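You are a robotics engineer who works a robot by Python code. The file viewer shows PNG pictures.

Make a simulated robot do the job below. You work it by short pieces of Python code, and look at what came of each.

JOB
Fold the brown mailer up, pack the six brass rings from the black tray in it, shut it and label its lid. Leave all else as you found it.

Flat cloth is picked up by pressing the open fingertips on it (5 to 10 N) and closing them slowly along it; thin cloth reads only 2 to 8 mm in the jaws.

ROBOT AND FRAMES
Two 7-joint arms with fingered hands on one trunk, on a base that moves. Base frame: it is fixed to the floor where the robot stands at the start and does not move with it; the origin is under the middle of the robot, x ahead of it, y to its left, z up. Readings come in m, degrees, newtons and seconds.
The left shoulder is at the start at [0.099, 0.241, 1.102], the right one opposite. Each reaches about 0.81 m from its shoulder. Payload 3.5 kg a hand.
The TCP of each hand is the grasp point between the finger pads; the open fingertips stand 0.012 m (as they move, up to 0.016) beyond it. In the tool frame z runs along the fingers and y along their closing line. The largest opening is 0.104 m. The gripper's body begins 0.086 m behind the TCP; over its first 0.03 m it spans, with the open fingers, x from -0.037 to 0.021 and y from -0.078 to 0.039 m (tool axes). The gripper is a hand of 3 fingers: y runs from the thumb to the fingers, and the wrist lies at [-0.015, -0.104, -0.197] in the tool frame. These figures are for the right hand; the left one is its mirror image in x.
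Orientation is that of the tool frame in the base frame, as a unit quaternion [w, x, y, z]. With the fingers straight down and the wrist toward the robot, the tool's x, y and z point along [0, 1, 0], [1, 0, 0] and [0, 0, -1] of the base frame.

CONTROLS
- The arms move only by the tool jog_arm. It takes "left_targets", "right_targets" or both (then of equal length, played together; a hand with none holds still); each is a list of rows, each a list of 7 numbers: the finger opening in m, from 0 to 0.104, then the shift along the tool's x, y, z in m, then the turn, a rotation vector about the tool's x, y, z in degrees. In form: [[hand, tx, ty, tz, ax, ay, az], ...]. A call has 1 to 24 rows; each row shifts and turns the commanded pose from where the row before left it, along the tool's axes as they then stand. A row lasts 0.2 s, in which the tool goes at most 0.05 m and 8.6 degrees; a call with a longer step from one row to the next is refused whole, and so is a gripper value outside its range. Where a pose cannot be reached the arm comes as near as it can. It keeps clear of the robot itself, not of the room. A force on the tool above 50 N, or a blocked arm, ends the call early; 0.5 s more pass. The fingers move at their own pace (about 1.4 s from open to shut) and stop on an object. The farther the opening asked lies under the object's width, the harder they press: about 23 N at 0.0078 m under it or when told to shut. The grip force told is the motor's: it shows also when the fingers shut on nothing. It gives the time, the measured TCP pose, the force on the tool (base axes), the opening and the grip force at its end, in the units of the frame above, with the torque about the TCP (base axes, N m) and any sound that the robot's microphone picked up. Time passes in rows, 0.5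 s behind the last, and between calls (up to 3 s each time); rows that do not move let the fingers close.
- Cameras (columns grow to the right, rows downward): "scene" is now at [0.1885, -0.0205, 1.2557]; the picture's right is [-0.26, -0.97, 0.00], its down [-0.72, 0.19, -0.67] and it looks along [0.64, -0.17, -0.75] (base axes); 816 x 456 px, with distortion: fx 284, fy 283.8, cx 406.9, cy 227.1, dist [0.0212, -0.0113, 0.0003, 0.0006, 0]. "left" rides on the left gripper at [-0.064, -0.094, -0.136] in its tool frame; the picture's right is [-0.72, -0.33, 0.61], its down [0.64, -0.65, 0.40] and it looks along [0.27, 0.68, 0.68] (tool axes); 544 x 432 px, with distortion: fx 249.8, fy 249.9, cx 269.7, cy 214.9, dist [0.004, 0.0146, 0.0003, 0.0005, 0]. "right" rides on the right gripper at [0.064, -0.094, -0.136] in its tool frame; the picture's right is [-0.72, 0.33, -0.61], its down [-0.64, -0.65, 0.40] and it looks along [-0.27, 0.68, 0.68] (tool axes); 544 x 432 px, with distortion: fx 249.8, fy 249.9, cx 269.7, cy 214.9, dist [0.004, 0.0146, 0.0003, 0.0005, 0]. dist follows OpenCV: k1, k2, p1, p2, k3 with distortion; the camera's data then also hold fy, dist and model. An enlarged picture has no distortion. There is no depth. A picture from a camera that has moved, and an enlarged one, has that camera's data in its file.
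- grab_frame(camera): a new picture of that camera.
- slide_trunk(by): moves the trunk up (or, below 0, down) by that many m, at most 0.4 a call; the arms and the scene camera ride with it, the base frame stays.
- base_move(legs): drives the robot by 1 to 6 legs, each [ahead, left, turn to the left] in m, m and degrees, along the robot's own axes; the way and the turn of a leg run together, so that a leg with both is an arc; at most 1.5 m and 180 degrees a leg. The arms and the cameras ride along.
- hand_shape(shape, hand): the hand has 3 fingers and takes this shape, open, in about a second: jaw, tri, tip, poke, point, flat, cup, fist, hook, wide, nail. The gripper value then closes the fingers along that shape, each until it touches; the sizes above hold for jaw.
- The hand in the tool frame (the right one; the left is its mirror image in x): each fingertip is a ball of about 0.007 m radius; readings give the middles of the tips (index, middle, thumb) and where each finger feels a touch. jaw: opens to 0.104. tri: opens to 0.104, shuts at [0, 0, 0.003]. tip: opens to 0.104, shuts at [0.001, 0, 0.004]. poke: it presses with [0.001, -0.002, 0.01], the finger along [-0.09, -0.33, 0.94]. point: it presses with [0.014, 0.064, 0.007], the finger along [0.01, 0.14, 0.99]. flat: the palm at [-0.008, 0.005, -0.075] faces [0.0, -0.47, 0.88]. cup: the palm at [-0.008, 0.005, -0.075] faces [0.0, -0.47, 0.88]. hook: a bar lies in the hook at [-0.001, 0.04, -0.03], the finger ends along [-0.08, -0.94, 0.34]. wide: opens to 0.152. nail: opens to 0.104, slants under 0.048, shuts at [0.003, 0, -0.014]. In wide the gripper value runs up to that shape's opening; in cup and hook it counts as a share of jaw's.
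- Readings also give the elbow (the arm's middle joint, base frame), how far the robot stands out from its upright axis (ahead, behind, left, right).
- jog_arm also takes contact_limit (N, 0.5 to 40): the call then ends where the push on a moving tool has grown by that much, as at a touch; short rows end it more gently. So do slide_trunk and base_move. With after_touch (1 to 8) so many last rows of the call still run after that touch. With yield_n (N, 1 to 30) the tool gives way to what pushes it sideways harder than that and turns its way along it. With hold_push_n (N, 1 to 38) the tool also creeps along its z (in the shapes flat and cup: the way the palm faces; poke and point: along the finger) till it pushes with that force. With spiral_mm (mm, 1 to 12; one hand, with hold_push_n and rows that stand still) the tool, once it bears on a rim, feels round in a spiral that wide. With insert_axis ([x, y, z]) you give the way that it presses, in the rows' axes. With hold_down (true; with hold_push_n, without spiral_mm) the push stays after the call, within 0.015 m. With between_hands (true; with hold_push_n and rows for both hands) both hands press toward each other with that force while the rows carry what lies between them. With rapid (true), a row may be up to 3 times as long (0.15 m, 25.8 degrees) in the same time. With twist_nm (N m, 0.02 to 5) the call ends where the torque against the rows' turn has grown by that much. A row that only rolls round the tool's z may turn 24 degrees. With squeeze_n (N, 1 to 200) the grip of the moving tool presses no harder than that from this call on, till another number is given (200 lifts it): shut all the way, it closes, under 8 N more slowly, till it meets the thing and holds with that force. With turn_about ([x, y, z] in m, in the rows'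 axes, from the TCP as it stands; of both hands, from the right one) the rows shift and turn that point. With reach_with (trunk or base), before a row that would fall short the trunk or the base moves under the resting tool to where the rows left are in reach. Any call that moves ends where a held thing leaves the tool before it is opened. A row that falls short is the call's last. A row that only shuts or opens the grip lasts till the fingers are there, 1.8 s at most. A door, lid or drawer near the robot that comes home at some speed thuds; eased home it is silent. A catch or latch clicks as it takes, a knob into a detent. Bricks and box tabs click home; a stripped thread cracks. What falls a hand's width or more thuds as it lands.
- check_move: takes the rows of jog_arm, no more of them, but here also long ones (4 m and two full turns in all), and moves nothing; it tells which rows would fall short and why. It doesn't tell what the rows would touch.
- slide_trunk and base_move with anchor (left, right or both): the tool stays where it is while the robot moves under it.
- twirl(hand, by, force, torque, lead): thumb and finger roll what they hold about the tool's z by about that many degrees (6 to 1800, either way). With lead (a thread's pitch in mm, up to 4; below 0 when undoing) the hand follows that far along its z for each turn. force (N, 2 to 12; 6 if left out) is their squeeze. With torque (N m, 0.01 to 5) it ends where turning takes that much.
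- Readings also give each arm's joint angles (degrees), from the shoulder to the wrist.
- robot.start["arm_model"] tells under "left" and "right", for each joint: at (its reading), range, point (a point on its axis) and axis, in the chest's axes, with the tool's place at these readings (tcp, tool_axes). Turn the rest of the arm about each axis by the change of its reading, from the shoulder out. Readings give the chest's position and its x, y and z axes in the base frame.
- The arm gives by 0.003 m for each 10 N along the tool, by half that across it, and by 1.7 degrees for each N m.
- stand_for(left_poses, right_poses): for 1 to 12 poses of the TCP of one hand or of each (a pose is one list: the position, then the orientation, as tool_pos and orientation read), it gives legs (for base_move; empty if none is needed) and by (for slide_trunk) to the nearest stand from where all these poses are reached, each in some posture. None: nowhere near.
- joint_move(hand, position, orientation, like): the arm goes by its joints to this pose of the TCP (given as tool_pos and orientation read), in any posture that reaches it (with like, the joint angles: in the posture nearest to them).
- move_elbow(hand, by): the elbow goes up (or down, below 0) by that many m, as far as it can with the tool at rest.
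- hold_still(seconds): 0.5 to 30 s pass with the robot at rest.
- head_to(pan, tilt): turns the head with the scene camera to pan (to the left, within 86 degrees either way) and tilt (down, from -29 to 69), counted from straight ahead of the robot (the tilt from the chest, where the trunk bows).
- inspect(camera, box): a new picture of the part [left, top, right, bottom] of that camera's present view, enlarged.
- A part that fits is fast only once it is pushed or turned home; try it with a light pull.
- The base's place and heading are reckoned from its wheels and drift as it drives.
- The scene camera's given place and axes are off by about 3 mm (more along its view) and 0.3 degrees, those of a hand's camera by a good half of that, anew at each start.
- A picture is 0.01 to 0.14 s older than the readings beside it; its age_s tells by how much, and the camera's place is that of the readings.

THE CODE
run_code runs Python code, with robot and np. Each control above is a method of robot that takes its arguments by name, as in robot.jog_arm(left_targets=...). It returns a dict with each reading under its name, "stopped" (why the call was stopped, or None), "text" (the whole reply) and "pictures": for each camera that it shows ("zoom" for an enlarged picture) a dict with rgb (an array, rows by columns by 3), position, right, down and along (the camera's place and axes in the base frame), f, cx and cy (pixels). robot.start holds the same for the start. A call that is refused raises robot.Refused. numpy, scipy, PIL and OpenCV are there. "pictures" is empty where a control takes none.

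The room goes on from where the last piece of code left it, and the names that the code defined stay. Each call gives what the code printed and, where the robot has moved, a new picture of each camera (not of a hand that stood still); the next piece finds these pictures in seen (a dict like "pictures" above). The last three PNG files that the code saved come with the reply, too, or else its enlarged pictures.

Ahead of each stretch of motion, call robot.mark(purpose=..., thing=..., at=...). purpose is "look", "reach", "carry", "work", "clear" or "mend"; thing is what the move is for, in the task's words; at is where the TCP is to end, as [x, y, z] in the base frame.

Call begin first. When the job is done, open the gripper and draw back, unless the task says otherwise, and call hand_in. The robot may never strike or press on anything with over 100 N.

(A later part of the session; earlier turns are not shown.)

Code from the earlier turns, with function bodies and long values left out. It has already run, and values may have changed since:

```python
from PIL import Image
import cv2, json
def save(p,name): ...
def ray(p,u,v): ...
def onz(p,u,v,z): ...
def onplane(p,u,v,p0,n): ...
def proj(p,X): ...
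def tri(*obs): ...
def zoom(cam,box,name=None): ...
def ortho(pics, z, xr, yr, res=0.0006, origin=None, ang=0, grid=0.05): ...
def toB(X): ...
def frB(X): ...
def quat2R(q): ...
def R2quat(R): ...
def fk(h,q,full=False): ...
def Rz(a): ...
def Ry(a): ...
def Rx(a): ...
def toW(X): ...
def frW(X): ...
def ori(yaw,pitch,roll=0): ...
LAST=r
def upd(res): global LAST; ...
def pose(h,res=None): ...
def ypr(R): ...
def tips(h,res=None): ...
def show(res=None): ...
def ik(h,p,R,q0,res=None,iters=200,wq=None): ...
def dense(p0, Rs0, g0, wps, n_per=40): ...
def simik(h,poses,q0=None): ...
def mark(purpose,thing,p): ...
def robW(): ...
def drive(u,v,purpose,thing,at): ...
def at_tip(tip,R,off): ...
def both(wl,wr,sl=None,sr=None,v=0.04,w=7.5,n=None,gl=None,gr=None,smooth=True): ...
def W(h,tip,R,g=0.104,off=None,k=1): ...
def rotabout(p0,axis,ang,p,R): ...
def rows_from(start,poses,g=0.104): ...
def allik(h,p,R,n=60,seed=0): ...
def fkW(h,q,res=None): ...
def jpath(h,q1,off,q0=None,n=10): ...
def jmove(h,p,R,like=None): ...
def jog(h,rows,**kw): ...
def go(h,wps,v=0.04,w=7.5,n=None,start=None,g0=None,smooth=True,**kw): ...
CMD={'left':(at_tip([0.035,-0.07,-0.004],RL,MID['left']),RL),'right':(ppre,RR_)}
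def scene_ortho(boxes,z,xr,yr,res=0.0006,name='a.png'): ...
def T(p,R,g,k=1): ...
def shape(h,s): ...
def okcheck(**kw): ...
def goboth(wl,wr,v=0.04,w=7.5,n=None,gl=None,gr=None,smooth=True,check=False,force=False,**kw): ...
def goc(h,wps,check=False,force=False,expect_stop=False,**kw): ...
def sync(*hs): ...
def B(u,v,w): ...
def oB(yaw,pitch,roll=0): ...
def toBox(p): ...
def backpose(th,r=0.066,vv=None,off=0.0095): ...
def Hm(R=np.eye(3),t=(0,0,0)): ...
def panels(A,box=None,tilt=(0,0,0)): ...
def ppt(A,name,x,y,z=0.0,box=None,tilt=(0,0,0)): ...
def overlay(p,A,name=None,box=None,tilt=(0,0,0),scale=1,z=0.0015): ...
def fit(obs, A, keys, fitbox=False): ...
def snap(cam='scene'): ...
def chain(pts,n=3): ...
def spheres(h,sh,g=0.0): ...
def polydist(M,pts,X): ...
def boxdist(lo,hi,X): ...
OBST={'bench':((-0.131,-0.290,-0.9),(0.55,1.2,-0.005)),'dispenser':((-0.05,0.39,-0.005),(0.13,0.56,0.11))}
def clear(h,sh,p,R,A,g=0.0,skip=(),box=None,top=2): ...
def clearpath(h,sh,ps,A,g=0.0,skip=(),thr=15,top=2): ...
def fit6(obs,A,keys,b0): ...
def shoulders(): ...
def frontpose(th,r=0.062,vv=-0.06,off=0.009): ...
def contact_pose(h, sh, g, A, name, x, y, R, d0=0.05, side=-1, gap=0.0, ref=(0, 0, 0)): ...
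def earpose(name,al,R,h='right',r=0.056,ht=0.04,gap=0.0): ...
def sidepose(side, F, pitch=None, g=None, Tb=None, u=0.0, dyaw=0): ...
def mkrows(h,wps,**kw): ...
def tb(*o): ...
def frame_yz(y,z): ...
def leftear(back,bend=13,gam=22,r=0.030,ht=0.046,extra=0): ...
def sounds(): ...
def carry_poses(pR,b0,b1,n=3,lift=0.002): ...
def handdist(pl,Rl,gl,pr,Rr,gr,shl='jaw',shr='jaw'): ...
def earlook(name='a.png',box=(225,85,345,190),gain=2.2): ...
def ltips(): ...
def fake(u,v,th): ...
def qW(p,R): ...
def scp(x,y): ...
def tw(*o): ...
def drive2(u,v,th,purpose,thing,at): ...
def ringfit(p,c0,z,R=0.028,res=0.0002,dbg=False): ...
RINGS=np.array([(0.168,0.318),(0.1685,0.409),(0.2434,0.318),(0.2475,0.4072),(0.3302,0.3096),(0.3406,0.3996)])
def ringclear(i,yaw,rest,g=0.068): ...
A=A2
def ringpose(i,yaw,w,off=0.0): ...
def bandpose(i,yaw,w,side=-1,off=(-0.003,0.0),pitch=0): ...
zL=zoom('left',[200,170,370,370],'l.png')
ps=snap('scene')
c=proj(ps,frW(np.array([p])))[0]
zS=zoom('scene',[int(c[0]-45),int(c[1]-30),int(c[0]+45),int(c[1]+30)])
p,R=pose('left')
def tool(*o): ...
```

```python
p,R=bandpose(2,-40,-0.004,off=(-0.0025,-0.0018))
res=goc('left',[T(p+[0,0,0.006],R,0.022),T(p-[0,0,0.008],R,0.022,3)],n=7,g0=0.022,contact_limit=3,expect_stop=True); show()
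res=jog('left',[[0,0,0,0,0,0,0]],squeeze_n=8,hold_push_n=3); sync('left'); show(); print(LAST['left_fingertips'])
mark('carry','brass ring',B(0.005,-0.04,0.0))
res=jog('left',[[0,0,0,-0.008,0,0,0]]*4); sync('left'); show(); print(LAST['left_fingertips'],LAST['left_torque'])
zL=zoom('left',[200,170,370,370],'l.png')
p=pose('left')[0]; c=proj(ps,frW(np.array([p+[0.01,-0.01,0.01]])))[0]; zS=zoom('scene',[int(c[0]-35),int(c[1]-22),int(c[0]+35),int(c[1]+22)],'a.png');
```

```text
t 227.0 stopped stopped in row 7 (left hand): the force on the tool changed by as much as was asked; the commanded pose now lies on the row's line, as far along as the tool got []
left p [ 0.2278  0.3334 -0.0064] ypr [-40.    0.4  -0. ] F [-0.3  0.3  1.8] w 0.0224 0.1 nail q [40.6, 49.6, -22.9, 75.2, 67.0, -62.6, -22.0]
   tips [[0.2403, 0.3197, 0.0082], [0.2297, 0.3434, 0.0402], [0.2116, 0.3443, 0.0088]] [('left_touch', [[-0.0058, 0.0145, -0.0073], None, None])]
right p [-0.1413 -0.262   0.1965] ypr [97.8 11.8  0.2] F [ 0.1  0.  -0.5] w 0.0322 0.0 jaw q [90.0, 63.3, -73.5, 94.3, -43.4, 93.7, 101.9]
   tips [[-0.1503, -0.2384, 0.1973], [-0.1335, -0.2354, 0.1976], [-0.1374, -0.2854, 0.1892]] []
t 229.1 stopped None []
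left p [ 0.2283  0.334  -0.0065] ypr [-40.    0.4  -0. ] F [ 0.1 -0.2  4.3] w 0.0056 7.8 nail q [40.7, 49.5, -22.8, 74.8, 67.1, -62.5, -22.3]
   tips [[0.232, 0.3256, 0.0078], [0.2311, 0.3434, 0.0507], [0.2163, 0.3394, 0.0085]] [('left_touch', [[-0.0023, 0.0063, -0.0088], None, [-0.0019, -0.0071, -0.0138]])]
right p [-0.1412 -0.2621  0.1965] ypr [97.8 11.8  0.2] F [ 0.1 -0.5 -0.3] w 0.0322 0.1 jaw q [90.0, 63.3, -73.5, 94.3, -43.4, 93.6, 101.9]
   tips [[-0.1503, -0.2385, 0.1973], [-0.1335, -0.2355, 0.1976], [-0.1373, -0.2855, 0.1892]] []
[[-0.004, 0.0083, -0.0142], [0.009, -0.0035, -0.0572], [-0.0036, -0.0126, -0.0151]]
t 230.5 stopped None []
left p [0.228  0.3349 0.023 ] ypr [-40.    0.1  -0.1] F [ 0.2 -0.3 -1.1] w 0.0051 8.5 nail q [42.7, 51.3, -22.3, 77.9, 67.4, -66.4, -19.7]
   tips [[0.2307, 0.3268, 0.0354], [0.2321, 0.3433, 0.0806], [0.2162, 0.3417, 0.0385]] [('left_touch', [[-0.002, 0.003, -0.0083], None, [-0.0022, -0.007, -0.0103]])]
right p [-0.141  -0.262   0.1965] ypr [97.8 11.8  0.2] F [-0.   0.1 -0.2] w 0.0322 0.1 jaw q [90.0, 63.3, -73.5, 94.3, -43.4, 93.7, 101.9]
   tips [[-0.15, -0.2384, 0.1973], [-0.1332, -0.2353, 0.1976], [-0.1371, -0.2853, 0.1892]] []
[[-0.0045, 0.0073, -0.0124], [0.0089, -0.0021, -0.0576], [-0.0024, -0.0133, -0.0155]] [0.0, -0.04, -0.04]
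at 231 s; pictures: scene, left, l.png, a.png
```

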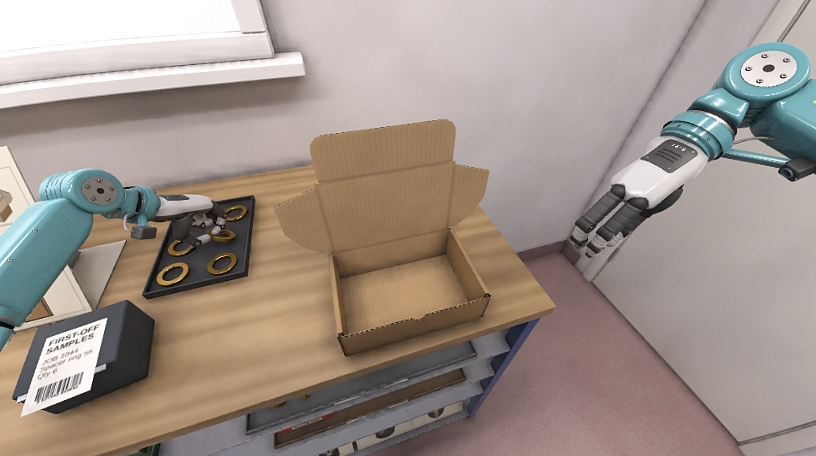

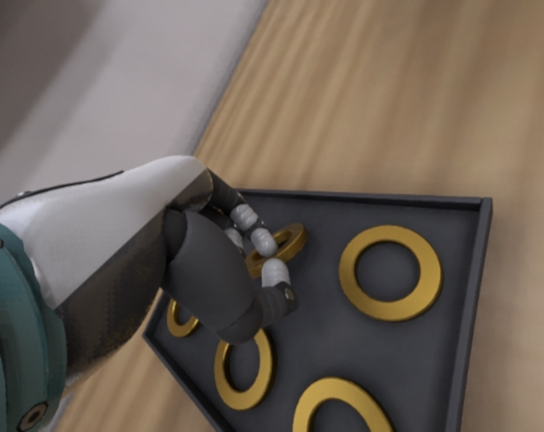

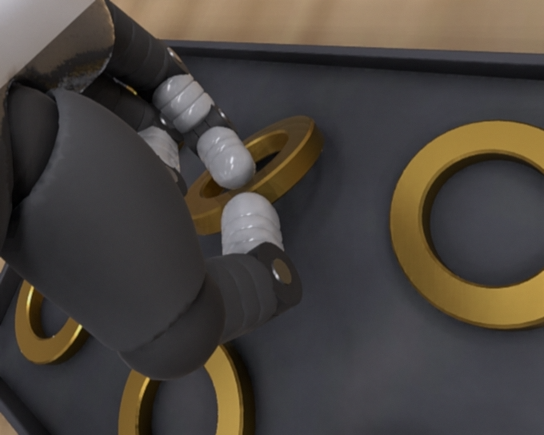

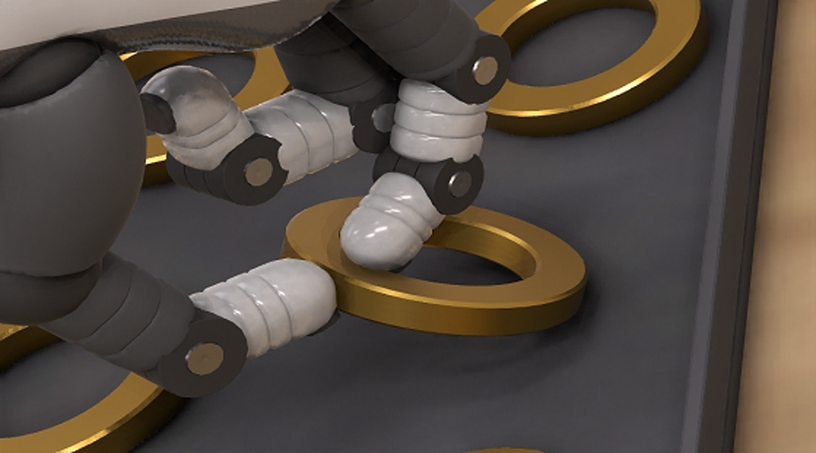

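```python
res=jog('left',[[0,0,0.002,-0.008,0,0,0]]*5); sync('left'); show(); print(LAST['left_fingertips'],LAST['left_torque'])
zL=zoom('left',[200,170,370,370],'l.png')
p=pose('left')[0]; c=proj(ps,frW(np.array([p+[0.005,-0.005,0.0]])))[0]; zS=zoom('scene',[int(c[0]-35),int(c[1]-22),int(c[0]+35),int(c[1]+22)],'a.png');
```

```text
t 232.0 stopped None []
left p [0.2358 0.3273 0.0631] ypr [-40.    0.1  -0.1] F [-0.5  0.4 -1.5] w 0.0051 8.2 nail q [48.6, 51.0, -22.9, 78.1, 67.0, -71.6, -17.8]
   tips [[0.2385, 0.3192, 0.0755], [0.2401, 0.3355, 0.1221], [0.225, 0.3335, 0.0777]] [('left_touch', [[-0.0013, 0.0026, -0.0078], None, [-0.0015, -0.0067, -0.0104]])]
right p [-0.141  -0.262   0.1965] ypr [97.8 11.8  0.2] F [ 0.5  0.4 -0.4] w 0.0322 0.1 jaw q [90.0, 63.3, -73.5, 94.3, -43.4, 93.7, 101.9]
   tips [[-0.15, -0.2384, 0.1973], [-0.1332, -0.2353, 0.1976], [-0.1371, -0.2853, 0.1892]] []
[[-0.0045, 0.0073, -0.0124], [0.0089, -0.0019, -0.059], [-0.0022, -0.0122, -0.0146]] [0.0, 0.04, 0.0]
at 232 s; pictures: scene, left, l.png, a.png
```

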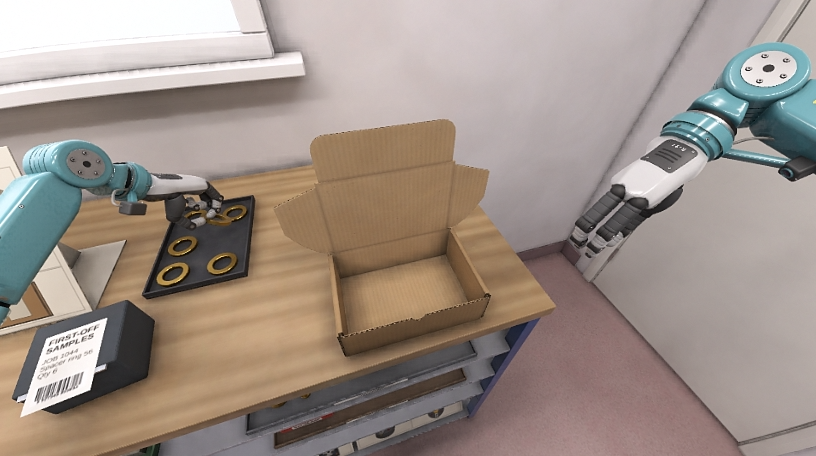

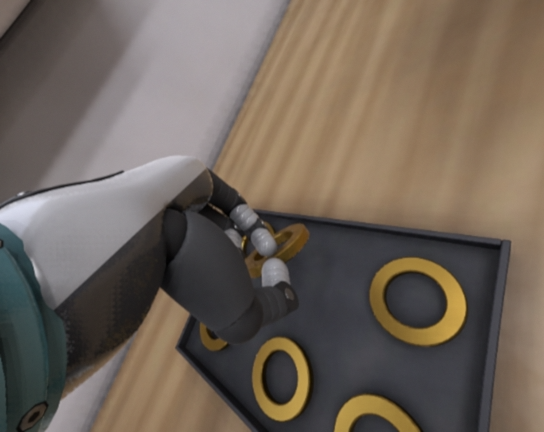

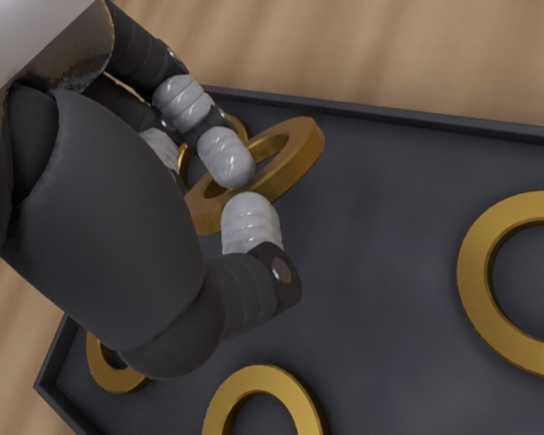

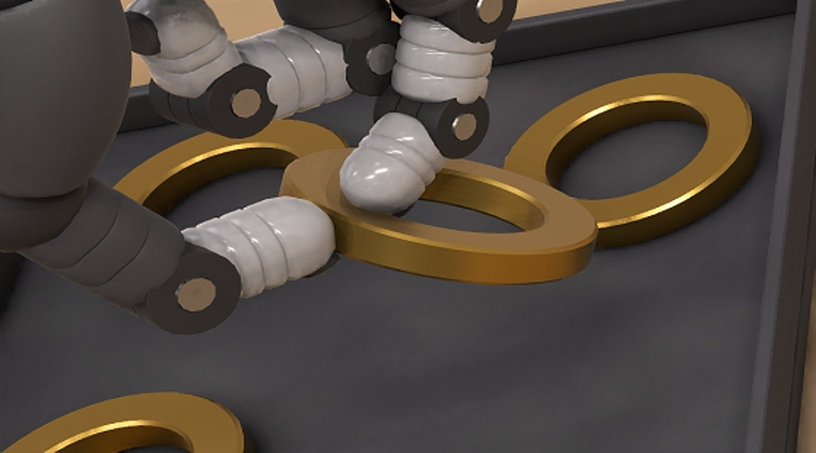

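```python
_sph=spheres
def spheres(h,sh,g=0.0):
    if sh!='nail': return _sph(h,sh,g)
    names,X=_sph('right','jaw',0.0); keep=[i for i,n in enumerate(names) if n in('palm','wrist','cam')]
    a=g/2; S={}
    S['idx']=chain([(.003,.005+a,-.014,.0075),(.003,.021+a,-.019,.008),(.005,.044+.8*a,-.034,.0095),(.012,.033,-.083,.011)])
    S['mid']=chain([(-.009,-.003,-.055,.0075),(-.010,.012,-.042,.008),(-.011,.038,-.038,.0095),(-.011,.040,-.087,.011)])
    S['thumb']=chain([(.002,-.009-a,-.015,.0075),(.002,-.034-a,-.023,.009),(.003,-.047-.6*a,-.052,.014),(.006,-.032,-.09,.016)])
    nn=[k for k in S for _ in S[k]]+[names[i] for i in keep]; X=np.vstack([np.array([p for k in S for p in S[k]],float),X[keep]])
    if h=='left': X[:,0]*=-1
    return nn,X
def drawsph(pic,h,sh,g,name):
    im=np.ascontiguousarray(np.asarray(pic['rgb']).astype(np.uint8)); p,R=pose(h); n,X=spheres(h,sh,g); C=frW(X[:,:3]@R.T+p); uv=proj(pic,C); d=(C-pic['position'])@pic['along']
    for (u,v),dd,r in zip(uv,d,X[:,3]):
        if dd>0.03: cv2.circle(im,(int(u),int(v)),int(pic['f']*r/dd),(0,255,0),1)
    Image.fromarray(im).save(name)
zS=zoom('scene',[int(c[0]-70),int(c[1]-55),int(c[0]+30),int(c[1]+15)]); drawsph(zS,'left','nail',0.006,'a.png')
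def slotpose(u,v,yaw,w=-0.004):
    R=oB(yaw,0); return B(u,v,w)-R@np.array([-0.003,0.021,0]),R
for u,v,ys in [(0.034,-0.062,(-90,-75,-60)),(-0.026,-0.062,(-90,-80,-70)),(0.034,0.0,(-75,-60,-40,40,55)),(-0.026,0.0,(-90,-75,72)),(0.034,0.062,(-20,0,30,45,55,62)),(-0.026,0.062,(65,72,80))]:
    for y in ys:
        p,R=slotpose(u,v,y); q,e,el=ik('left',p,R,[60,30,-60,110,30,-85,100 if y>0 else 0])
        print(u,v,y,clear('left','nail',p,R,A,0.022,skip=('base','bench'),top=2),q.round(0),round(e,3),el.round(2))
```

```text
0.034 -0.062 -90 [(-22, 'lid', 'wrist'), (-4, 'tuck', 'wrist')] [ 56.  15. -57.  88.  61. -69. -19.] 0.0 [-0.07  0.3   0.14]
0.034 -0.062 -75 [(11, 'lid', 'wrist'), (12, 't2R', 'idx')] [ 52.  15. -56.  95.  46. -71.   1.] 0.0 [-0.08  0.3   0.13]
0.034 -0.062 -60 [(11, 'lid', 'mid'), (12, 'back', 'mid')] [ 48.  13. -56. 100.  32. -76.  19.] 0.0 [-0.09  0.3   0.11]
-0.026 -0.062 -90 [(11, 't2R', 'idx'), (15, 'efR', 'idx')] [ 51.  16. -60. 101.  54. -71.  -9.] 0.0 [-0.08  0.31  0.12]
-0.026 -0.062 -80 [(11, 't2R', 'idx'), (15, 'efR', 'idx')] [ 48.  16. -59. 105.  44. -74.   4.] 0.0 [-0.09  0.31  0.11]
-0.026 -0.062 -70 [(12, 't2R', 'idx'), (15, 'front', 'thumb')] [ 46.  15. -59. 108.  35. -77.  16.] 0.0 [-0.1   0.31  0.1 ]
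0.034 0.0 -75 [(11, 'dL', 'wrist'), (12, 'lid', 'wrist')] [ 48.  26. -54. 105.  50. -71.  -0.] 0.0 [-0.08  0.36  0.13]
0.034 0.0 -60 [(11, 'lid', 'mid'), (12, 'back', 'mid')] [ 45.  24. -54. 111.  36. -76.  18.] 0.0 [-0.1   0.36  0.11]
0.034 0.0 -40 [(9, 'lid', 'mid'), (10, 'back', 'mid')] [ 42.  19. -55. 114.  19. -86.  39.] 0.0 [-0.11  0.33  0.09]
0.034 0.0 40 [(8, 'back', 'idx'), (18, 'lid', 'idx')] [  77.   -3.  -93.   83.   47. -115.  138.] 0.0 [-0.06  0.19  0.22]
0.034 0.0 55 [(14, 'back', 'idx'), (19, 'lid', 'idx')] [  80.   -8.  -95.   71.   57. -115.  149.] 0.0 [-0.06  0.16  0.24]
-0.026 0.0 -90 [(26, 't2L', 'thumb'), (29, 'efL', 'thumb')] [ 48.  27. -57. 111.  57. -71. -10.] 0.0 [-0.09  0.37  0.13]
-0.026 0.0 -75 [(21, 'front', 'thumb'), (28, 't1L', 'wrist')] [ 44.  26. -56. 117.  43. -74.   9.] 0.0 [-0.1   0.37  0.11]
-0.026 0.0 72 [(17, 'front', 'thumb'), (30, 't2R', 'thumb')] [  83.  -14. -101.   69.   76. -115.  172.] 0.001 [-0.08  0.14  0.25]
0.034 0.062 -20 [(4, 'back', 'idx'), (10, 'lid', 'mid')] [ 36.  22. -53. 123.   9. -98.  54.] 0.0 [-0.13  0.36  0.08]
0.034 0.062 0 [(2, 'back', 'idx'), (14, 'lid', 'mid')] [  36.   13.  -55.  118.   -3. -111.   67.] 0.0 [-0.14  0.31  0.07]
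0.034 0.062 30 [(5, 'back', 'idx'), (17, 'lid', 'idx')] [  76.   12.  -94.  104.   43. -115.  134.] 0.0 [-0.03  0.27  0.22]
0.034 0.062 45 [(10, 'back', 'idx'), (18, 'lid', 'idx')] [  80.    7.  -97.   95.   55. -115.  148.] 0.0 [-0.03  0.24  0.24]
0.034 0.062 55 [(14, 'back', 'idx'), (18, 't2L', 'idx')] [  82.    4.  -98.   89.   61. -115.  156.] 0.0 [-0.03  0.22  0.24]
0.034 0.062 62 [(16, 't2L', 'idx'), (17, 'back', 'idx')] [  83.    2.  -99.   84.   66. -115.  161.] 0.0 [-0.04  0.21  0.25]
-0.026 0.062 65 [(9, 'front', 'thumb'), (15, 't2L', 'idx')] [  84.   -1. -102.   90.   74. -115.  172.] 0.011 [-0.04  0.2   0.25]
-0.026 0.062 72 [(13, 't2L', 'idx'), (17, 'efL', 'idx')] [  84.   -2. -101.   83.   77. -115.  172.] 0.022 [-0.04  0.19  0.25]
-0.026 0.062 80 [(12, 't2L', 'idx'), (16, 'efL', 'idx')] [  84.   -5. -101.   74.   80. -115.  172.] 0.033 [-0.05  0.18  0.25]
at 232 s; pictures: a.png
```

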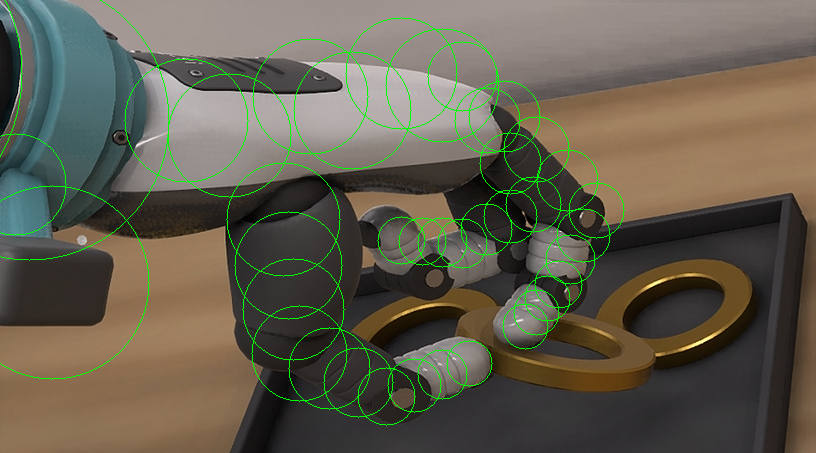

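```python
SLOTS=[(0.035,-0.066,-65),(-0.025,-0.066,-75),(0.035,-0.005,-60),(-0.025,-0.005,-75),(0.030,0.056,-25),(0.005,-0.035,-70)]
def armclear(h,q,res=None):
    res=res or LAST; C=np.array(res['chest axes']).T; c=np.array(res['chest position'])
    P,RT,pts,axs=fk(h,q,True); Wp=np.array([toW(C@x+c) for x in pts]); sh,el,wr=Wp[1],Wp[3],Wp[5]
    S=np.vstack([np.c_[np.linspace(sh,el,6),np.full(6,0.06)],np.c_[np.linspace(el,wr,7),np.linspace(0.06,0.048,7)]]); out=[]
    for n,(lo,hi) in OBST.items(): out.append((round(float((boxdist(lo,hi,S[:,:3])-S[:,3]).min())*1000),n))
    for n,(M,pp) in panels(A).items(): out.append((round(float((polydist(M,pp,S[:,:3])-S[:,3]).min())*1000),n))
    return sorted(out)[:2]
def simpath(h,ps,q=None,step=1,sh='nail',g=0.01,skip=('base','bench')):
    q=q if q is not None else LAST[h+'_joint angles']
    for i,(p,R) in enumerate(ps):
        q,e,el=ik(h,p,R,q)
        if i%step==0 or i==len(ps)-1: print(i,p.round(3),q.round(0),round(e,3),el.round(2),armclear(h,q),clear(h,sh,p,R,A,g,skip=skip,top=1))
    return q
def carrypath(slot,w=-0.004,p0=None):
    p0=CMD['left'][0] if p0 is None else p0
    u,v,y=slot; p,R=slotpose(u,v,y,w); yd=R[:,1]
    top=p+yd*0.004; top[2]=0.085; top[0]=min(top[0],-0.005)
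    wps=[T([0.55*p0[0]+0.01,0.5*p0[1]+0.135,0.115],ori(-55,0),0),T([-0.022,0.19,0.128],ori(-70,0),0),T([-0.028,0.075,0.125],ori(0.5*(y-72),0),0),T(top,R,0),
         T(p+yd*0.006+[0,0,0.034],R,0,1.3),T(p,R,0,3.5)]
    return wps
print(toW(np.array(LAST['left_elbow'])))
wps=carrypath(SLOTS[0]); psx=goc('left',wps,g0=0,v=0.036,check=True); simpath('left',psx,step=2);
```

```text
[-0.0942  0.4891  0.1954]
22 rows True
0 [0.206 0.321 0.084] [ 46.  55. -21.  86.  71. -75. -17.] 0.0 [-0.11  0.51  0.2 ] [(61, 'dispenser'), (64, 'board')] [(83, 'board', 'wrist')]
2 [0.146 0.301 0.114] [ 41.  60. -17. 101.  78. -78. -16.] 0.0 [-0.13  0.53  0.21] [(74, 'dispenser'), (85, 'board')] [(93, 'dispenser', 'thumb')]
4 [0.078 0.273 0.122] [ 32.  65. -13. 117.  82. -76.  -9.] 0.0 [-0.15  0.55  0.22] [(91, 'dispenser'), (128, 'board')] [(68, 'dL', 'idx')]
6 [0.008 0.233 0.127] [ 29.  66. -13. 132.  81. -76.   0.] 0.0 [-0.16  0.56  0.22] [(94, 'dispenser'), (164, 'bench')] [(39, 'dL', 'idx')]
8 [-0.023  0.184  0.128] [ 39.  58. -22. 137.  76. -82.   7.] 0.0 [-0.13  0.52  0.19] [(59, 'dispenser'), (139, 'bench')] [(51, 'dL', 'mid')]
10 [-0.027  0.114  0.127] [ 49.  43. -35. 134.  65. -90.  16.] 0.0 [-0.08  0.45  0.17] [(29, 'dispenser'), (114, 'bench')] [(52, 'dL', 'palm')]
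12 [-0.026  0.038  0.122] [ 56.  29. -45. 126.  55. -92.  21.] 0.0 [-0.06  0.37  0.16] [(24, 'dispenser'), (86, 'tuck')] [(48, 'lid', 'mid')]
14 [-0.014 -0.044  0.104] [ 60.  16. -52. 111.  46. -89.  21.] 0.0 [-0.06  0.3   0.16] [(58, 'tuck'), (64, 'dL')] [(33, 'lid', 'mid')]
16 [-0.001 -0.072  0.072] [ 58.  12. -55. 103.  43. -83.  19.] 0.0 [-0.06  0.28  0.15] [(43, 'tuck'), (47, 'lid')] [(18, 'lid', 'mid')]
18 [ 0.007 -0.073  0.022] [ 54.  13. -57.  99.  40. -76.  16.] 0.0 [-0.07  0.29  0.13] [(31, 'lid'), (32, 'tuck')] [(8, 't2R', 'idx')]
20 [ 0.006 -0.07  -0.001] [ 52.  14. -58.  98.  38. -73.  15.] 0.0 [-0.08  0.3   0.13] [(32, 'lid'), (39, 'tuck')] [(10, 'back', 'mid')]
21 [ 0.005 -0.067 -0.005] [ 51.  14. -59.  98.  38. -72.  15.] 0.0 [-0.08  0.3   0.12] [(33, 'lid'), (42, 'tuck')] [(11, 'lid', 'mid')]
at 232 s; pictures: scene
```

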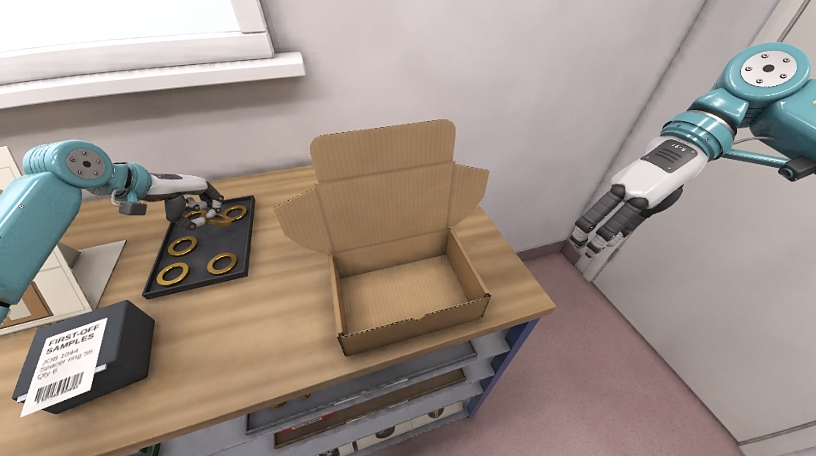

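```python
mark('carry','brass ring',wps[-1][0])
res=upd(robot.move_elbow(hand='left',by=0.09)); show(); print(toW(np.array(LAST['left_elbow'])))
psx=goc('left',wps,g0=0,v=0.036,check=True); simpath('left',psx,step=3);
```

```text
t 233.6 stopped None []
left p [0.2352 0.3284 0.0653] ypr [-40.   -0.   -0.1] F [ 0.5 -0.4 -1.3] w 0.0051 8.5 nail q [78.5, 64.7, -76.3, 77.9, 90.9, -49.8, -12.9]
   tips [[0.2394, 0.3215, 0.0783], [0.2396, 0.3365, 0.1243], [0.2244, 0.3341, 0.0802]] [('left_touch', [[-0.0019, 0.0022, -0.0074], None, [-0.0026, -0.0074, -0.0099]])]
right p [-0.1411 -0.2619  0.1965] ypr [97.8 11.8  0.2] F [-0.3  0.4 -0.9] w 0.0322 0.2 jaw q [90.0, 63.3, -73.5, 94.3, -43.4, 93.6, 101.9]
   tips [[-0.1502, -0.2383, 0.1973], [-0.1333, -0.2353, 0.1976], [-0.1372, -0.2853, 0.1892]] []
[-0.0891  0.5226  0.2815]
22 rows True
0 [0.206 0.321 0.084] [ 79.  69. -76.  86.  92. -52. -13.] 0.0 [-0.1   0.54  0.29] [(55, 'board'), (152, 'dispenser')] [(83, 'board', 'wrist')]
3 [0.114 0.288 0.118] [ 81.  78. -74. 108.  95. -55. -12.] 0.0 [-0.14  0.57  0.31] [(99, 'board'), (172, 'dispenser')] [(91, 'dispenser', 'thumb')]
6 [0.008 0.233 0.127] [ 81.  82. -74. 132.  88. -55.   2.] 0.0 [-0.16  0.58  0.31] [(170, 'board'), (182, 'dispenser')] [(39, 'dL', 'idx')]
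9 [-0.025  0.152  0.128] [ 83.  67. -75. 136.  77. -60.  19.] 0.0 [-0.09  0.53  0.3 ] [(146, 'dL'), (155, 'board')] [(52, 'dL', 'mid')]
12 [-0.026  0.038  0.122] [ 85.  42. -78. 126.  65. -67.  35.] 0.0 [-0.03  0.42  0.28] [(86, 'tuck'), (105, 'lid')] [(48, 'lid', 'mid')]
15 [-0.008 -0.068  0.091] [ 83.  21. -82. 106.  58. -66.  37.] 0.0 [-0.01  0.31  0.26] [(46, 'tuck'), (57, 'lid')] [(25, 'lid', 'mid')]
18 [ 0.007 -0.073  0.022] [ 77.  20. -86.  99.  52. -58.  34.] 0.0 [-0.02  0.31  0.23] [(31, 'lid'), (32, 'dL')] [(8, 't2R', 'idx')]
21 [ 0.005 -0.067 -0.005] [ 74.  21. -87.  98.  49. -55.  34.] 0.0 [-0.03  0.31  0.21] [(33, 'lid'), (34, 'dL')] [(11, 'lid', 'mid')]
at 234 s; pictures: scene
```

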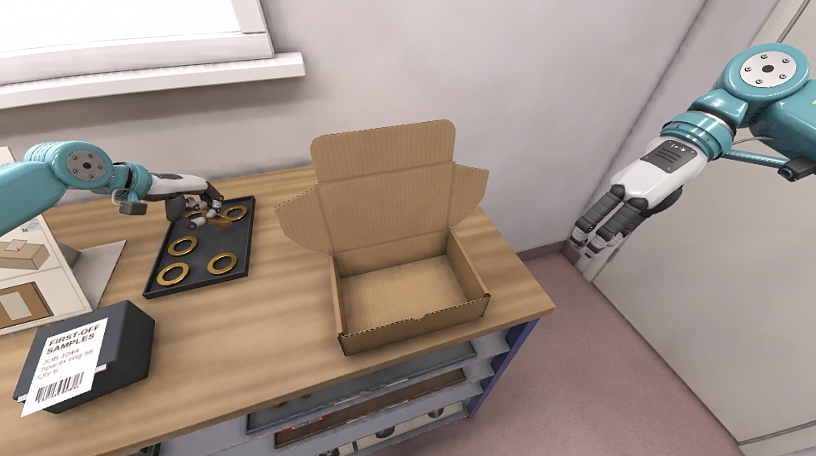

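```python
res=goc('left',wps,g0=0,v=0.036,expect_stop=True); show(); print(toW(np.array(LAST['left_elbow'])))
zL=zoom('left',[180,150,390,370],'l.png')
def boxlook(name='a.png'):
    ps=snap('scene'); c=proj(ps,frW(np.array([B(0,0.0,0.04)])))[0]
    return zoom('scene',[int(c[0]-100),int(c[1]-70),int(c[0]+100),int(c[1]+70)],name)
z1=boxlook()
```

```text
t 238.4 stopped None []
left p [ 0.0055 -0.0676 -0.006 ] ypr [-66.8   0.2  -0. ] F [ 1.1 -0.   0.3] w 0.0052 4.0 nail q [74.0, 21.1, -87.7, 98.1, 48.6, -55.1, 34.6]
   tips [[0.0049, -0.0753, 0.0079], [0.0126, -0.0604, 0.0509], [-0.0027, -0.0568, 0.0091]] [('left_touch', [[-0.0012, 0.0029, -0.0092], None, [-0.0013, -0.0078, -0.0099]])]
right p [-0.1412 -0.2619  0.1966] ypr [97.8 11.8  0.2] F [ 0.7 -0.3 -0.1] w 0.0322 0.1 jaw q [90.1, 63.3, -73.4, 94.3, -43.4, 93.7, 102.0]
   tips [[-0.1503, -0.2383, 0.1974], [-0.1334, -0.2353, 0.1977], [-0.1373, -0.2853, 0.1893]] []
[-0.026   0.3154  0.2131]
at 238 s; pictures: scene, left, l.png, a.png
```

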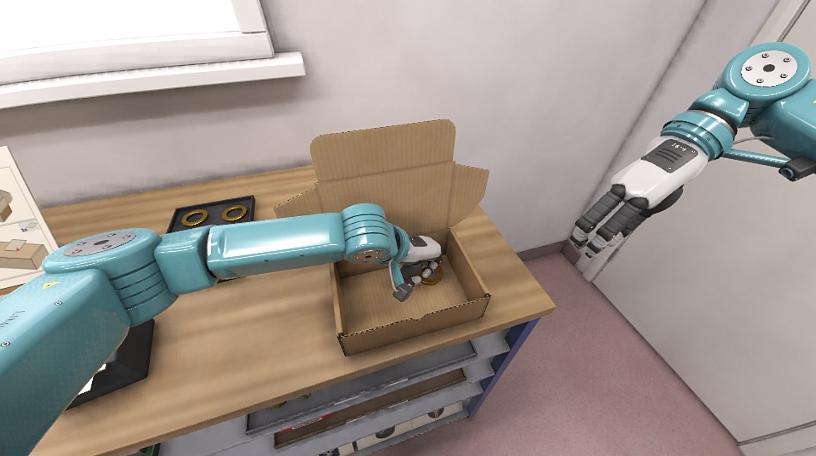

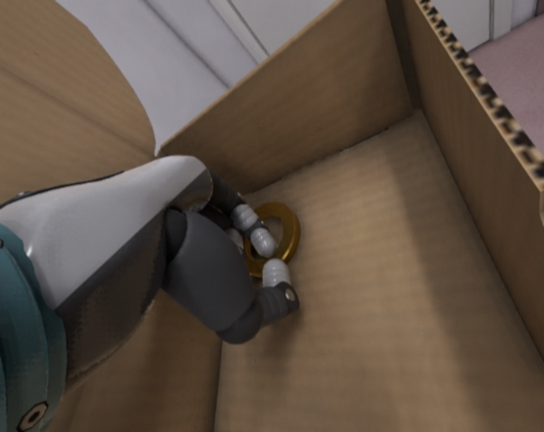

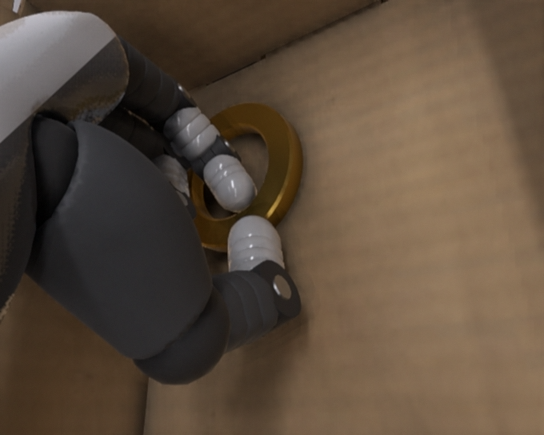

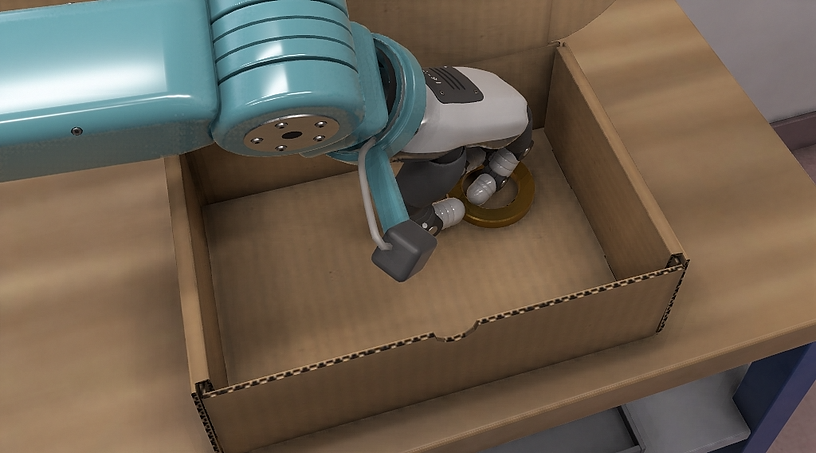

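```python
def backpath(i,yaw,side=-1,pitch=0,w=-0.006):
    p0,R0_=CMD['left']; p,R=bandpose(i,yaw,w,side=side,off=(-0.003,-0.0018),pitch=pitch)
    up=p0.copy(); up[2]=0.085; up[0]=min(up[0],-0.008)
    y0=ypr(R0_)[0]
    wps=[T(p0+[0,0,0.03],R0_,0.022,1.3),T(up,R0_,0.022),T([-0.026,max(0.085,up[1]+0.035),0.115],ori(0.5*(y0-70),0),0.022),T([-0.018,0.195,0.112],ori(-66,0),0.022),
         T([0.5*p[0]+0.01,0.5*p[1]+0.135,0.085],ori(0.5*(yaw-62),0),0.022),T(p+[-0.003,0,0.034],R,0.022),T(p,R,0.022,2.5)]
    return wps
def release(): return jog('left',[[0.022,0,0,0,0,0,0]])
def nailgrip(thing_at):
    res=jog('left',[[0.022,0,0,0,0,0,0],[0,0,0,0,0,0,0]],squeeze_n=8,hold_push_n=3); sync('left'); show(); print(LAST['left_fingertips'])
    mark('carry','brass ring',thing_at)
    res=jog('left',[[0,0,0.001,-0.008,0,0,0]]*5); p,R=CMD['left']; CMD['left']=(p+R@np.array([0,0.005,-0.04]),R); show(); print(LAST['left_fingertips'])
    return res
wps=backpath(0,-68); psx=goc('left',wps,g0=0.022,v=0.045,check=True); simpath('left',psx,step=2,g=0.022);
```

```text
19 rows True
0 [ 0.005 -0.067  0.023] [ 77.  21. -86. 100.  52. -58.  35.] 0.0 [-0.02  0.31  0.23] [(33, 'lid'), (34, 'dL')] [(9, 't2R', 'idx')]
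2 [-0.01  -0.066  0.089] [ 83.  22. -82. 106.  58. -66.  37.] 0.0 [-0.01  0.31  0.26] [(47, 'tuck'), (58, 'lid')] [(28, 'lid', 'mid')]
4 [-0.021 -0.002  0.108] [ 84.  34. -80. 120.  61. -67.  37.] 0.0 [-0.02  0.38  0.27] [(67, 'tuck'), (85, 'lid')] [(41, 'lid', 'mid')]
6 [-0.026  0.088  0.115] [ 83.  53. -78. 132.  67. -64.  31.] 0.0 [-0.05  0.47  0.28] [(112, 'tuck'), (116, 'dL')] [(46, 'sL', 'thumb')]
8 [-0.022  0.165  0.113] [ 81.  70. -76. 137.  74. -58.  21.] 0.0 [-0.11  0.54  0.3 ] [(145, 'dL'), (157, 'dispenser')] [(47, 'dL', 'mid')]
10 [-0.002  0.228  0.109] [ 80.  82. -76. 134.  84. -52.   4.] 0.0 [-0.16  0.58  0.31] [(174, 'dispenser'), (176, 'board')] [(42, 'dL', 'idx')]
12 [0.057 0.282 0.096] [ 78.  84. -77. 119.  96. -51. -17.] 0.0 [-0.17  0.58  0.31] [(124, 'board'), (165, 'dispenser')] [(66, 'dL', 'idx')]
14 [0.119 0.32  0.069] [ 76.  79. -78. 100. 106. -52. -36.] 0.0 [-0.14  0.57  0.3 ] [(64, 'board'), (140, 'dispenser')] [(40, 'dispenser', 'thumb')]
16 [0.161 0.339 0.023] [ 73.  71. -78.  83. 113. -52. -52.] 0.0 [-0.12  0.55  0.28] [(33, 'board'), (103, 'dispenser')] [(47, 'board', 'wrist')]
18 [ 0.163  0.339 -0.006] [ 70.  69. -79.  80. 114. -49. -55.] 0.0 [-0.11  0.54  0.27] [(34, 'board'), (78, 'dispenser')] [(36, 'dispenser', 'cam')]
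at 238 s; pictures: scene
```

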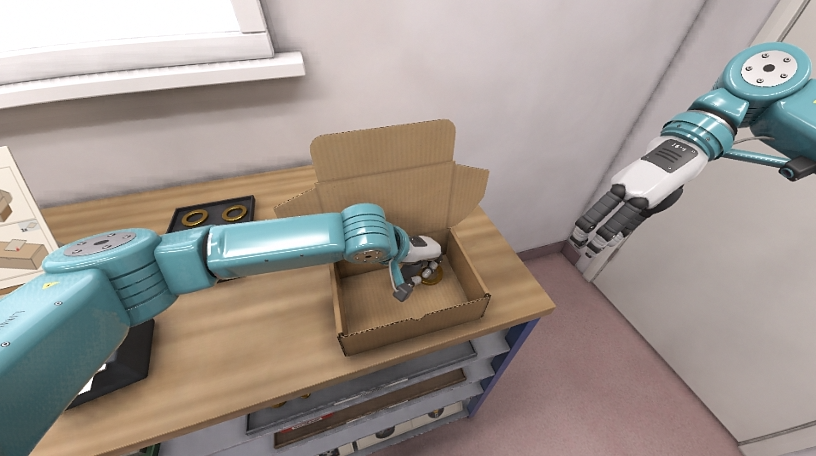

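```python
def fetch(i,yaw,side=-1,pitch=0,w=-0.006):
    wps=backpath(i,yaw,side,pitch,w)
    mark('clear','brass ring',wps[1][0]); release()
    mark('reach','brass ring',wps[-1][0])
    res=goc('left',wps,g0=0.022,v=0.045,expect_stop=True); show(); print(toW(np.array(LAST['left_elbow'])))
    return res
res=fetch(0,-68)
zL=zoom('left',[200,170,370,370],'l.png'); z1=boxlook()
```

```text
t 243.8 stopped None []
left p [ 0.1627  0.3382 -0.0036] ypr [-68.    0.2  -0.1] F [-0.7  0.5  1.9] w 0.0224 0.0 nail q [67.4, 68.9, -76.2, 79.2, 113.4, -49.8, -55.4]
   tips [[0.1671, 0.3208, 0.0109], [0.1694, 0.3455, 0.0433], [0.1545, 0.3552, 0.0115]] [('left_touch', [[0.0011, 0.0373, -0.0142], None, None])]
right p [-0.1412 -0.2619  0.1966] ypr [97.8 11.8  0.2] F [-0.3  0.5  0.3] w 0.0322 0.0 jaw q [89.7, 63.2, -73.6, 94.2, -43.5, 93.4, 101.6]
   tips [[-0.1503, -0.2383, 0.1974], [-0.1334, -0.2353, 0.1977], [-0.1373, -0.2853, 0.1893]] []
[-0.113   0.5422  0.2674]
at 244 s; pictures: scene, left, l.png, a.png
```

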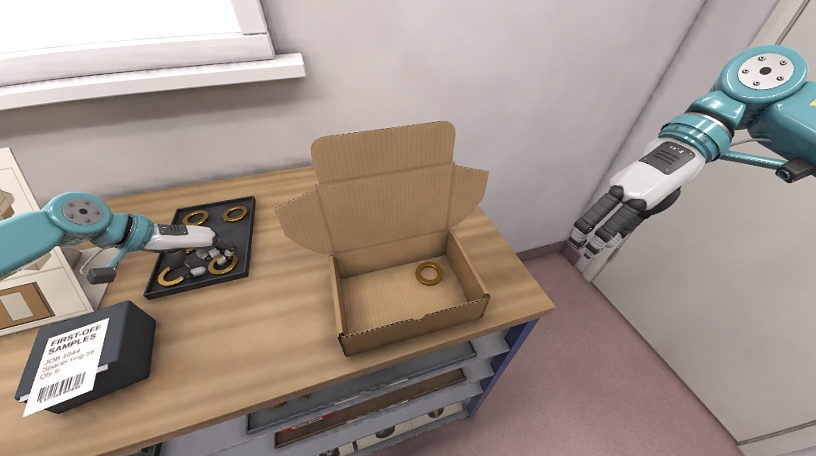

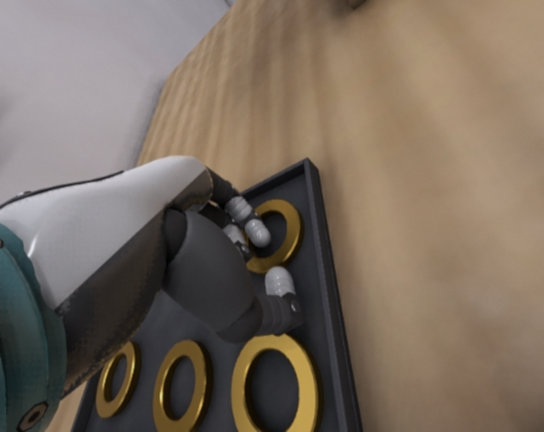

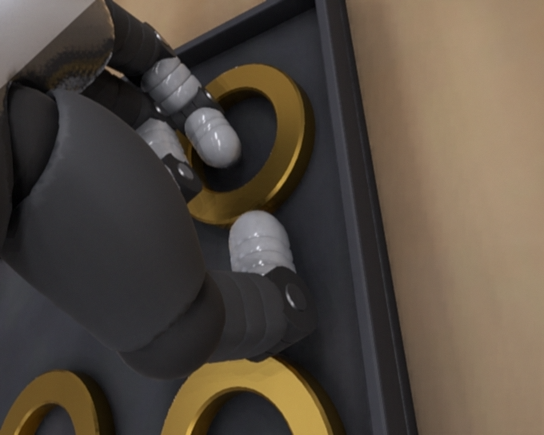

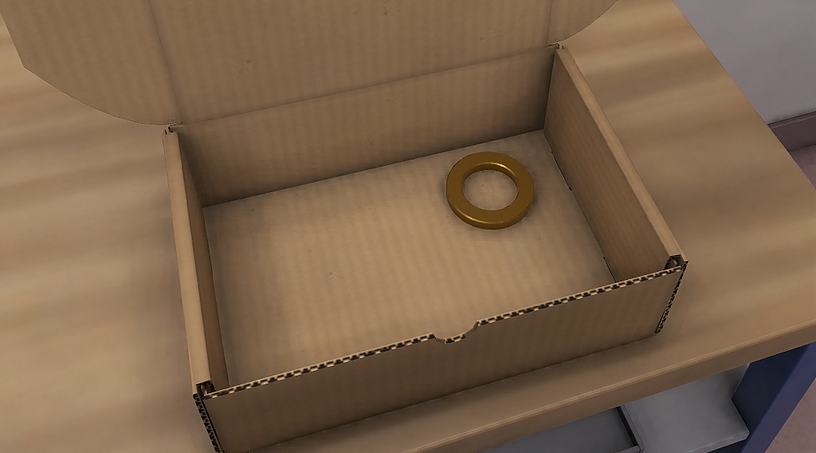

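```python
def nailgrip(thing_at,dy=0.0,g=0.022):
    res=jog('left',[[g,0,dy,0,0,0,0],[g,0,0,0,0,0,0],[0,0,0,0,0,0,0]],squeeze_n=8,hold_push_n=3); sync('left'); show(); print(LAST['left_fingertips'])
    mark('carry','brass ring',thing_at)
    res=jog('left',[[0,0,0.001,-0.008,0,0,0]]*5); p,R=CMD['left']; CMD['left']=(p+R@np.array([0,0.005,-0.04]),R); show(); print(LAST['left_fingertips'])
    return res
res=nailgrip(slotpose(*SLOTS[1])[0],dy=-0.0025)
zL=zoom('left',[200,170,370,370],'l.png')
ps=snap('scene'); print(toBox(np.r_[ringfit(z1,B(0.035,-0.066,0)[:2],0.005),0]))
```

```text
t 246.3 stopped None []
left p [ 0.1637  0.341  -0.0044] ypr [-68.1   0.1   0.1] F [-0.7  0.7  3.5] w 0.0044 7.6 nail q [67.0, 69.0, -76.1, 79.0, 113.6, -49.6, -55.9]
   tips [[0.1627, 0.3322, 0.0083], [0.1693, 0.3476, 0.0514], [0.1559, 0.3531, 0.0106]] [('left_mean force', [-0.16, 0.08, 1.6]), ('left_touch', [[0.0, 0.0026, -0.0083], None, [-0.0044, -0.0087, -0.0115]])]
right p [-0.1413 -0.262   0.1965] ypr [97.8 11.8  0.2] F [ 0.2 -0.1  0.1] w 0.0322 0.0 jaw q [89.6, 63.2, -73.6, 94.2, -43.5, 93.4, 101.6]
   tips [[-0.1504, -0.2385, 0.1973], [-0.1336, -0.2354, 0.1976], [-0.1375, -0.2854, 0.1892]] [('right_mean force', [-0.17, 0.12, -0.05])]
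[[-0.0042, 0.0078, -0.0127], [0.0077, -0.0039, -0.0558], [-0.0027, -0.0141, -0.015]]
t 247.7 stopped None []
left p [0.1654 0.3356 0.0344] ypr [-68.1  -0.    0. ] F [-1.  -0.3 -0.3] w 0.003 7.6 nail q [70.8, 70.7, -74.5, 82.6, 111.0, -53.8, -50.5]
   tips [[0.1658, 0.3272, 0.0474], [0.1722, 0.3411, 0.0936], [0.1591, 0.3458, 0.0495]] [('left_touch', [[0.0003, 0.0018, -0.0081], None, [0.0011, -0.0061, -0.008]])]
right p [-0.1411 -0.262   0.1966] ypr [97.8 11.8  0.2] F [ 0.2  0.4 -0.4] w 0.0322 0.1 jaw q [89.7, 63.2, -73.6, 94.2, -43.5, 93.5, 101.6]
   tips [[-0.1501, -0.2384, 0.1974], [-0.1333, -0.2354, 0.1977], [-0.1372, -0.2854, 0.1893]] []
[[-0.0027, 0.0079, -0.013], [0.0084, -0.0026, -0.0592], [-0.002, -0.0119, -0.0151]]
[ 0.0383 -0.0633  0.001 ]
at 248 s; pictures: scene, left, l.png
```

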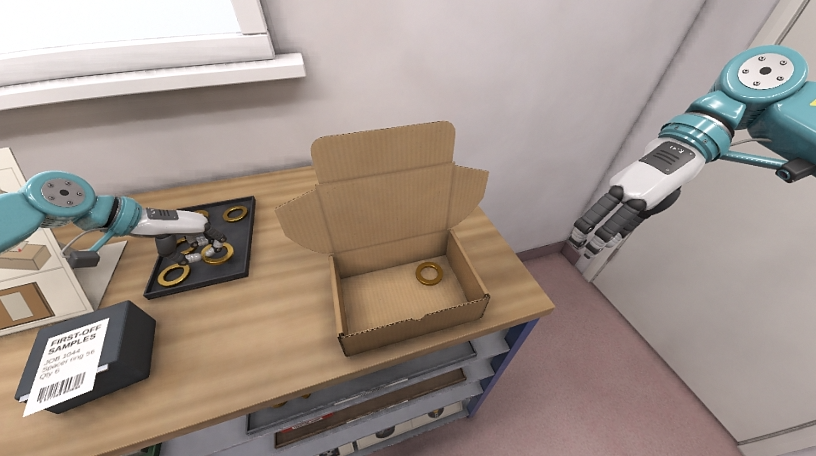

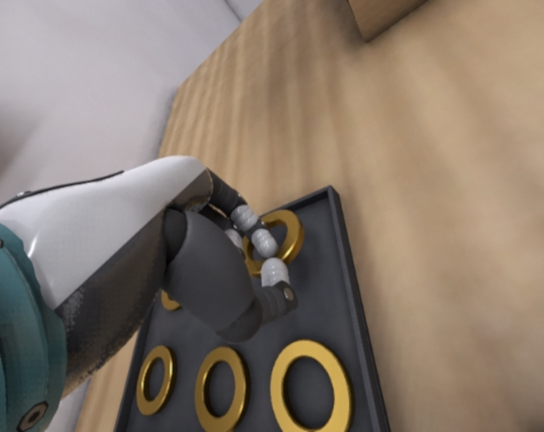

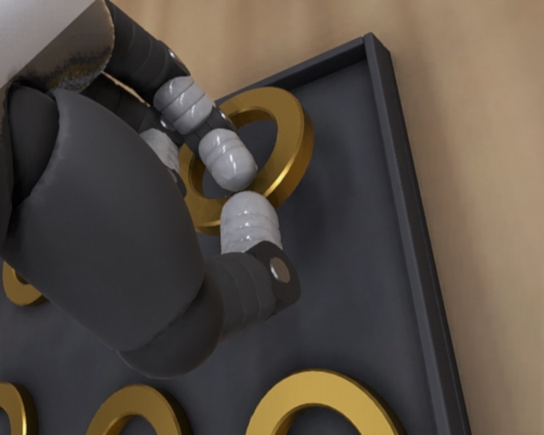

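```python
def holdlook():
    p=pose('left')[0]; ps=snap('scene'); c=proj(ps,frW(np.array([p+[0.0,0,0.008]])))[0]; return zoom('scene',[int(c[0]-32),int(c[1]-18),int(c[0]+32),int(c[1]+18)],'a.png')
zS=holdlook(); zoom('left',[235,205,315,285],'l.png')
wps=carrypath(SLOTS[1],w=-0.005); psx=goc('left',wps,g0=0,v=0.036,check=True); simpath('left',psx,step=3);
```

```text
21 rows True
0 [0.146 0.329 0.07 ] [ 74.  76. -74.  93. 106. -53. -38.] 0.0 [-0.13  0.56  0.3 ] [(49, 'board'), (142, 'dispenser')] [(59, 'board', 'wrist')]
3 [0.075 0.287 0.119] [ 79.  84. -74. 118.  93. -54.  -8.] 0.0 [-0.16  0.58  0.32] [(120, 'board'), (181, 'dispenser')] [(82, 'dL', 'idx')]
6 [-0.013  0.214  0.128] [ 80.  80. -73. 136.  85. -56.   7.] 0.0 [-0.15  0.57  0.31] [(179, 'board'), (179, 'dL')] [(45, 'dL', 'mid')]
9 [-0.026  0.116  0.127] [ 82.  59. -75. 133.  75. -62.  21.] 0.0 [-0.07  0.5   0.29] [(128, 'dL'), (131, 'tuck')] [(52, 'dL', 'palm')]
12 [-0.039 -0.002  0.115] [ 83.  34. -79. 121.  65. -66.  30.] 0.0 [-0.02  0.38  0.27] [(73, 'tuck'), (92, 'lid')] [(62, 'lid', 'palm')]
15 [-0.051 -0.069  0.072] [ 80.  21. -83. 110.  58. -63.  31.] 0.0 [-0.02  0.31  0.25] [(65, 'dL'), (65, 'tuck')] [(25, 't1R', 'idx')]
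18 [-0.05  -0.07   0.008] [ 73.  21. -87. 106.  50. -57.  30.] 0.0 [-0.03  0.31  0.21] [(55, 'dL'), (65, 'lid')] [(8, 't2R', 'idx')]
20 [-0.052 -0.065 -0.006] [ 72.  22. -88. 106.  49. -56.  30.] 0.0 [-0.03  0.32  0.21] [(57, 'dL'), (66, 'lid')] [(12, 't2R', 'idx')]
at 248 s; pictures: scene, a.png, l.png
```

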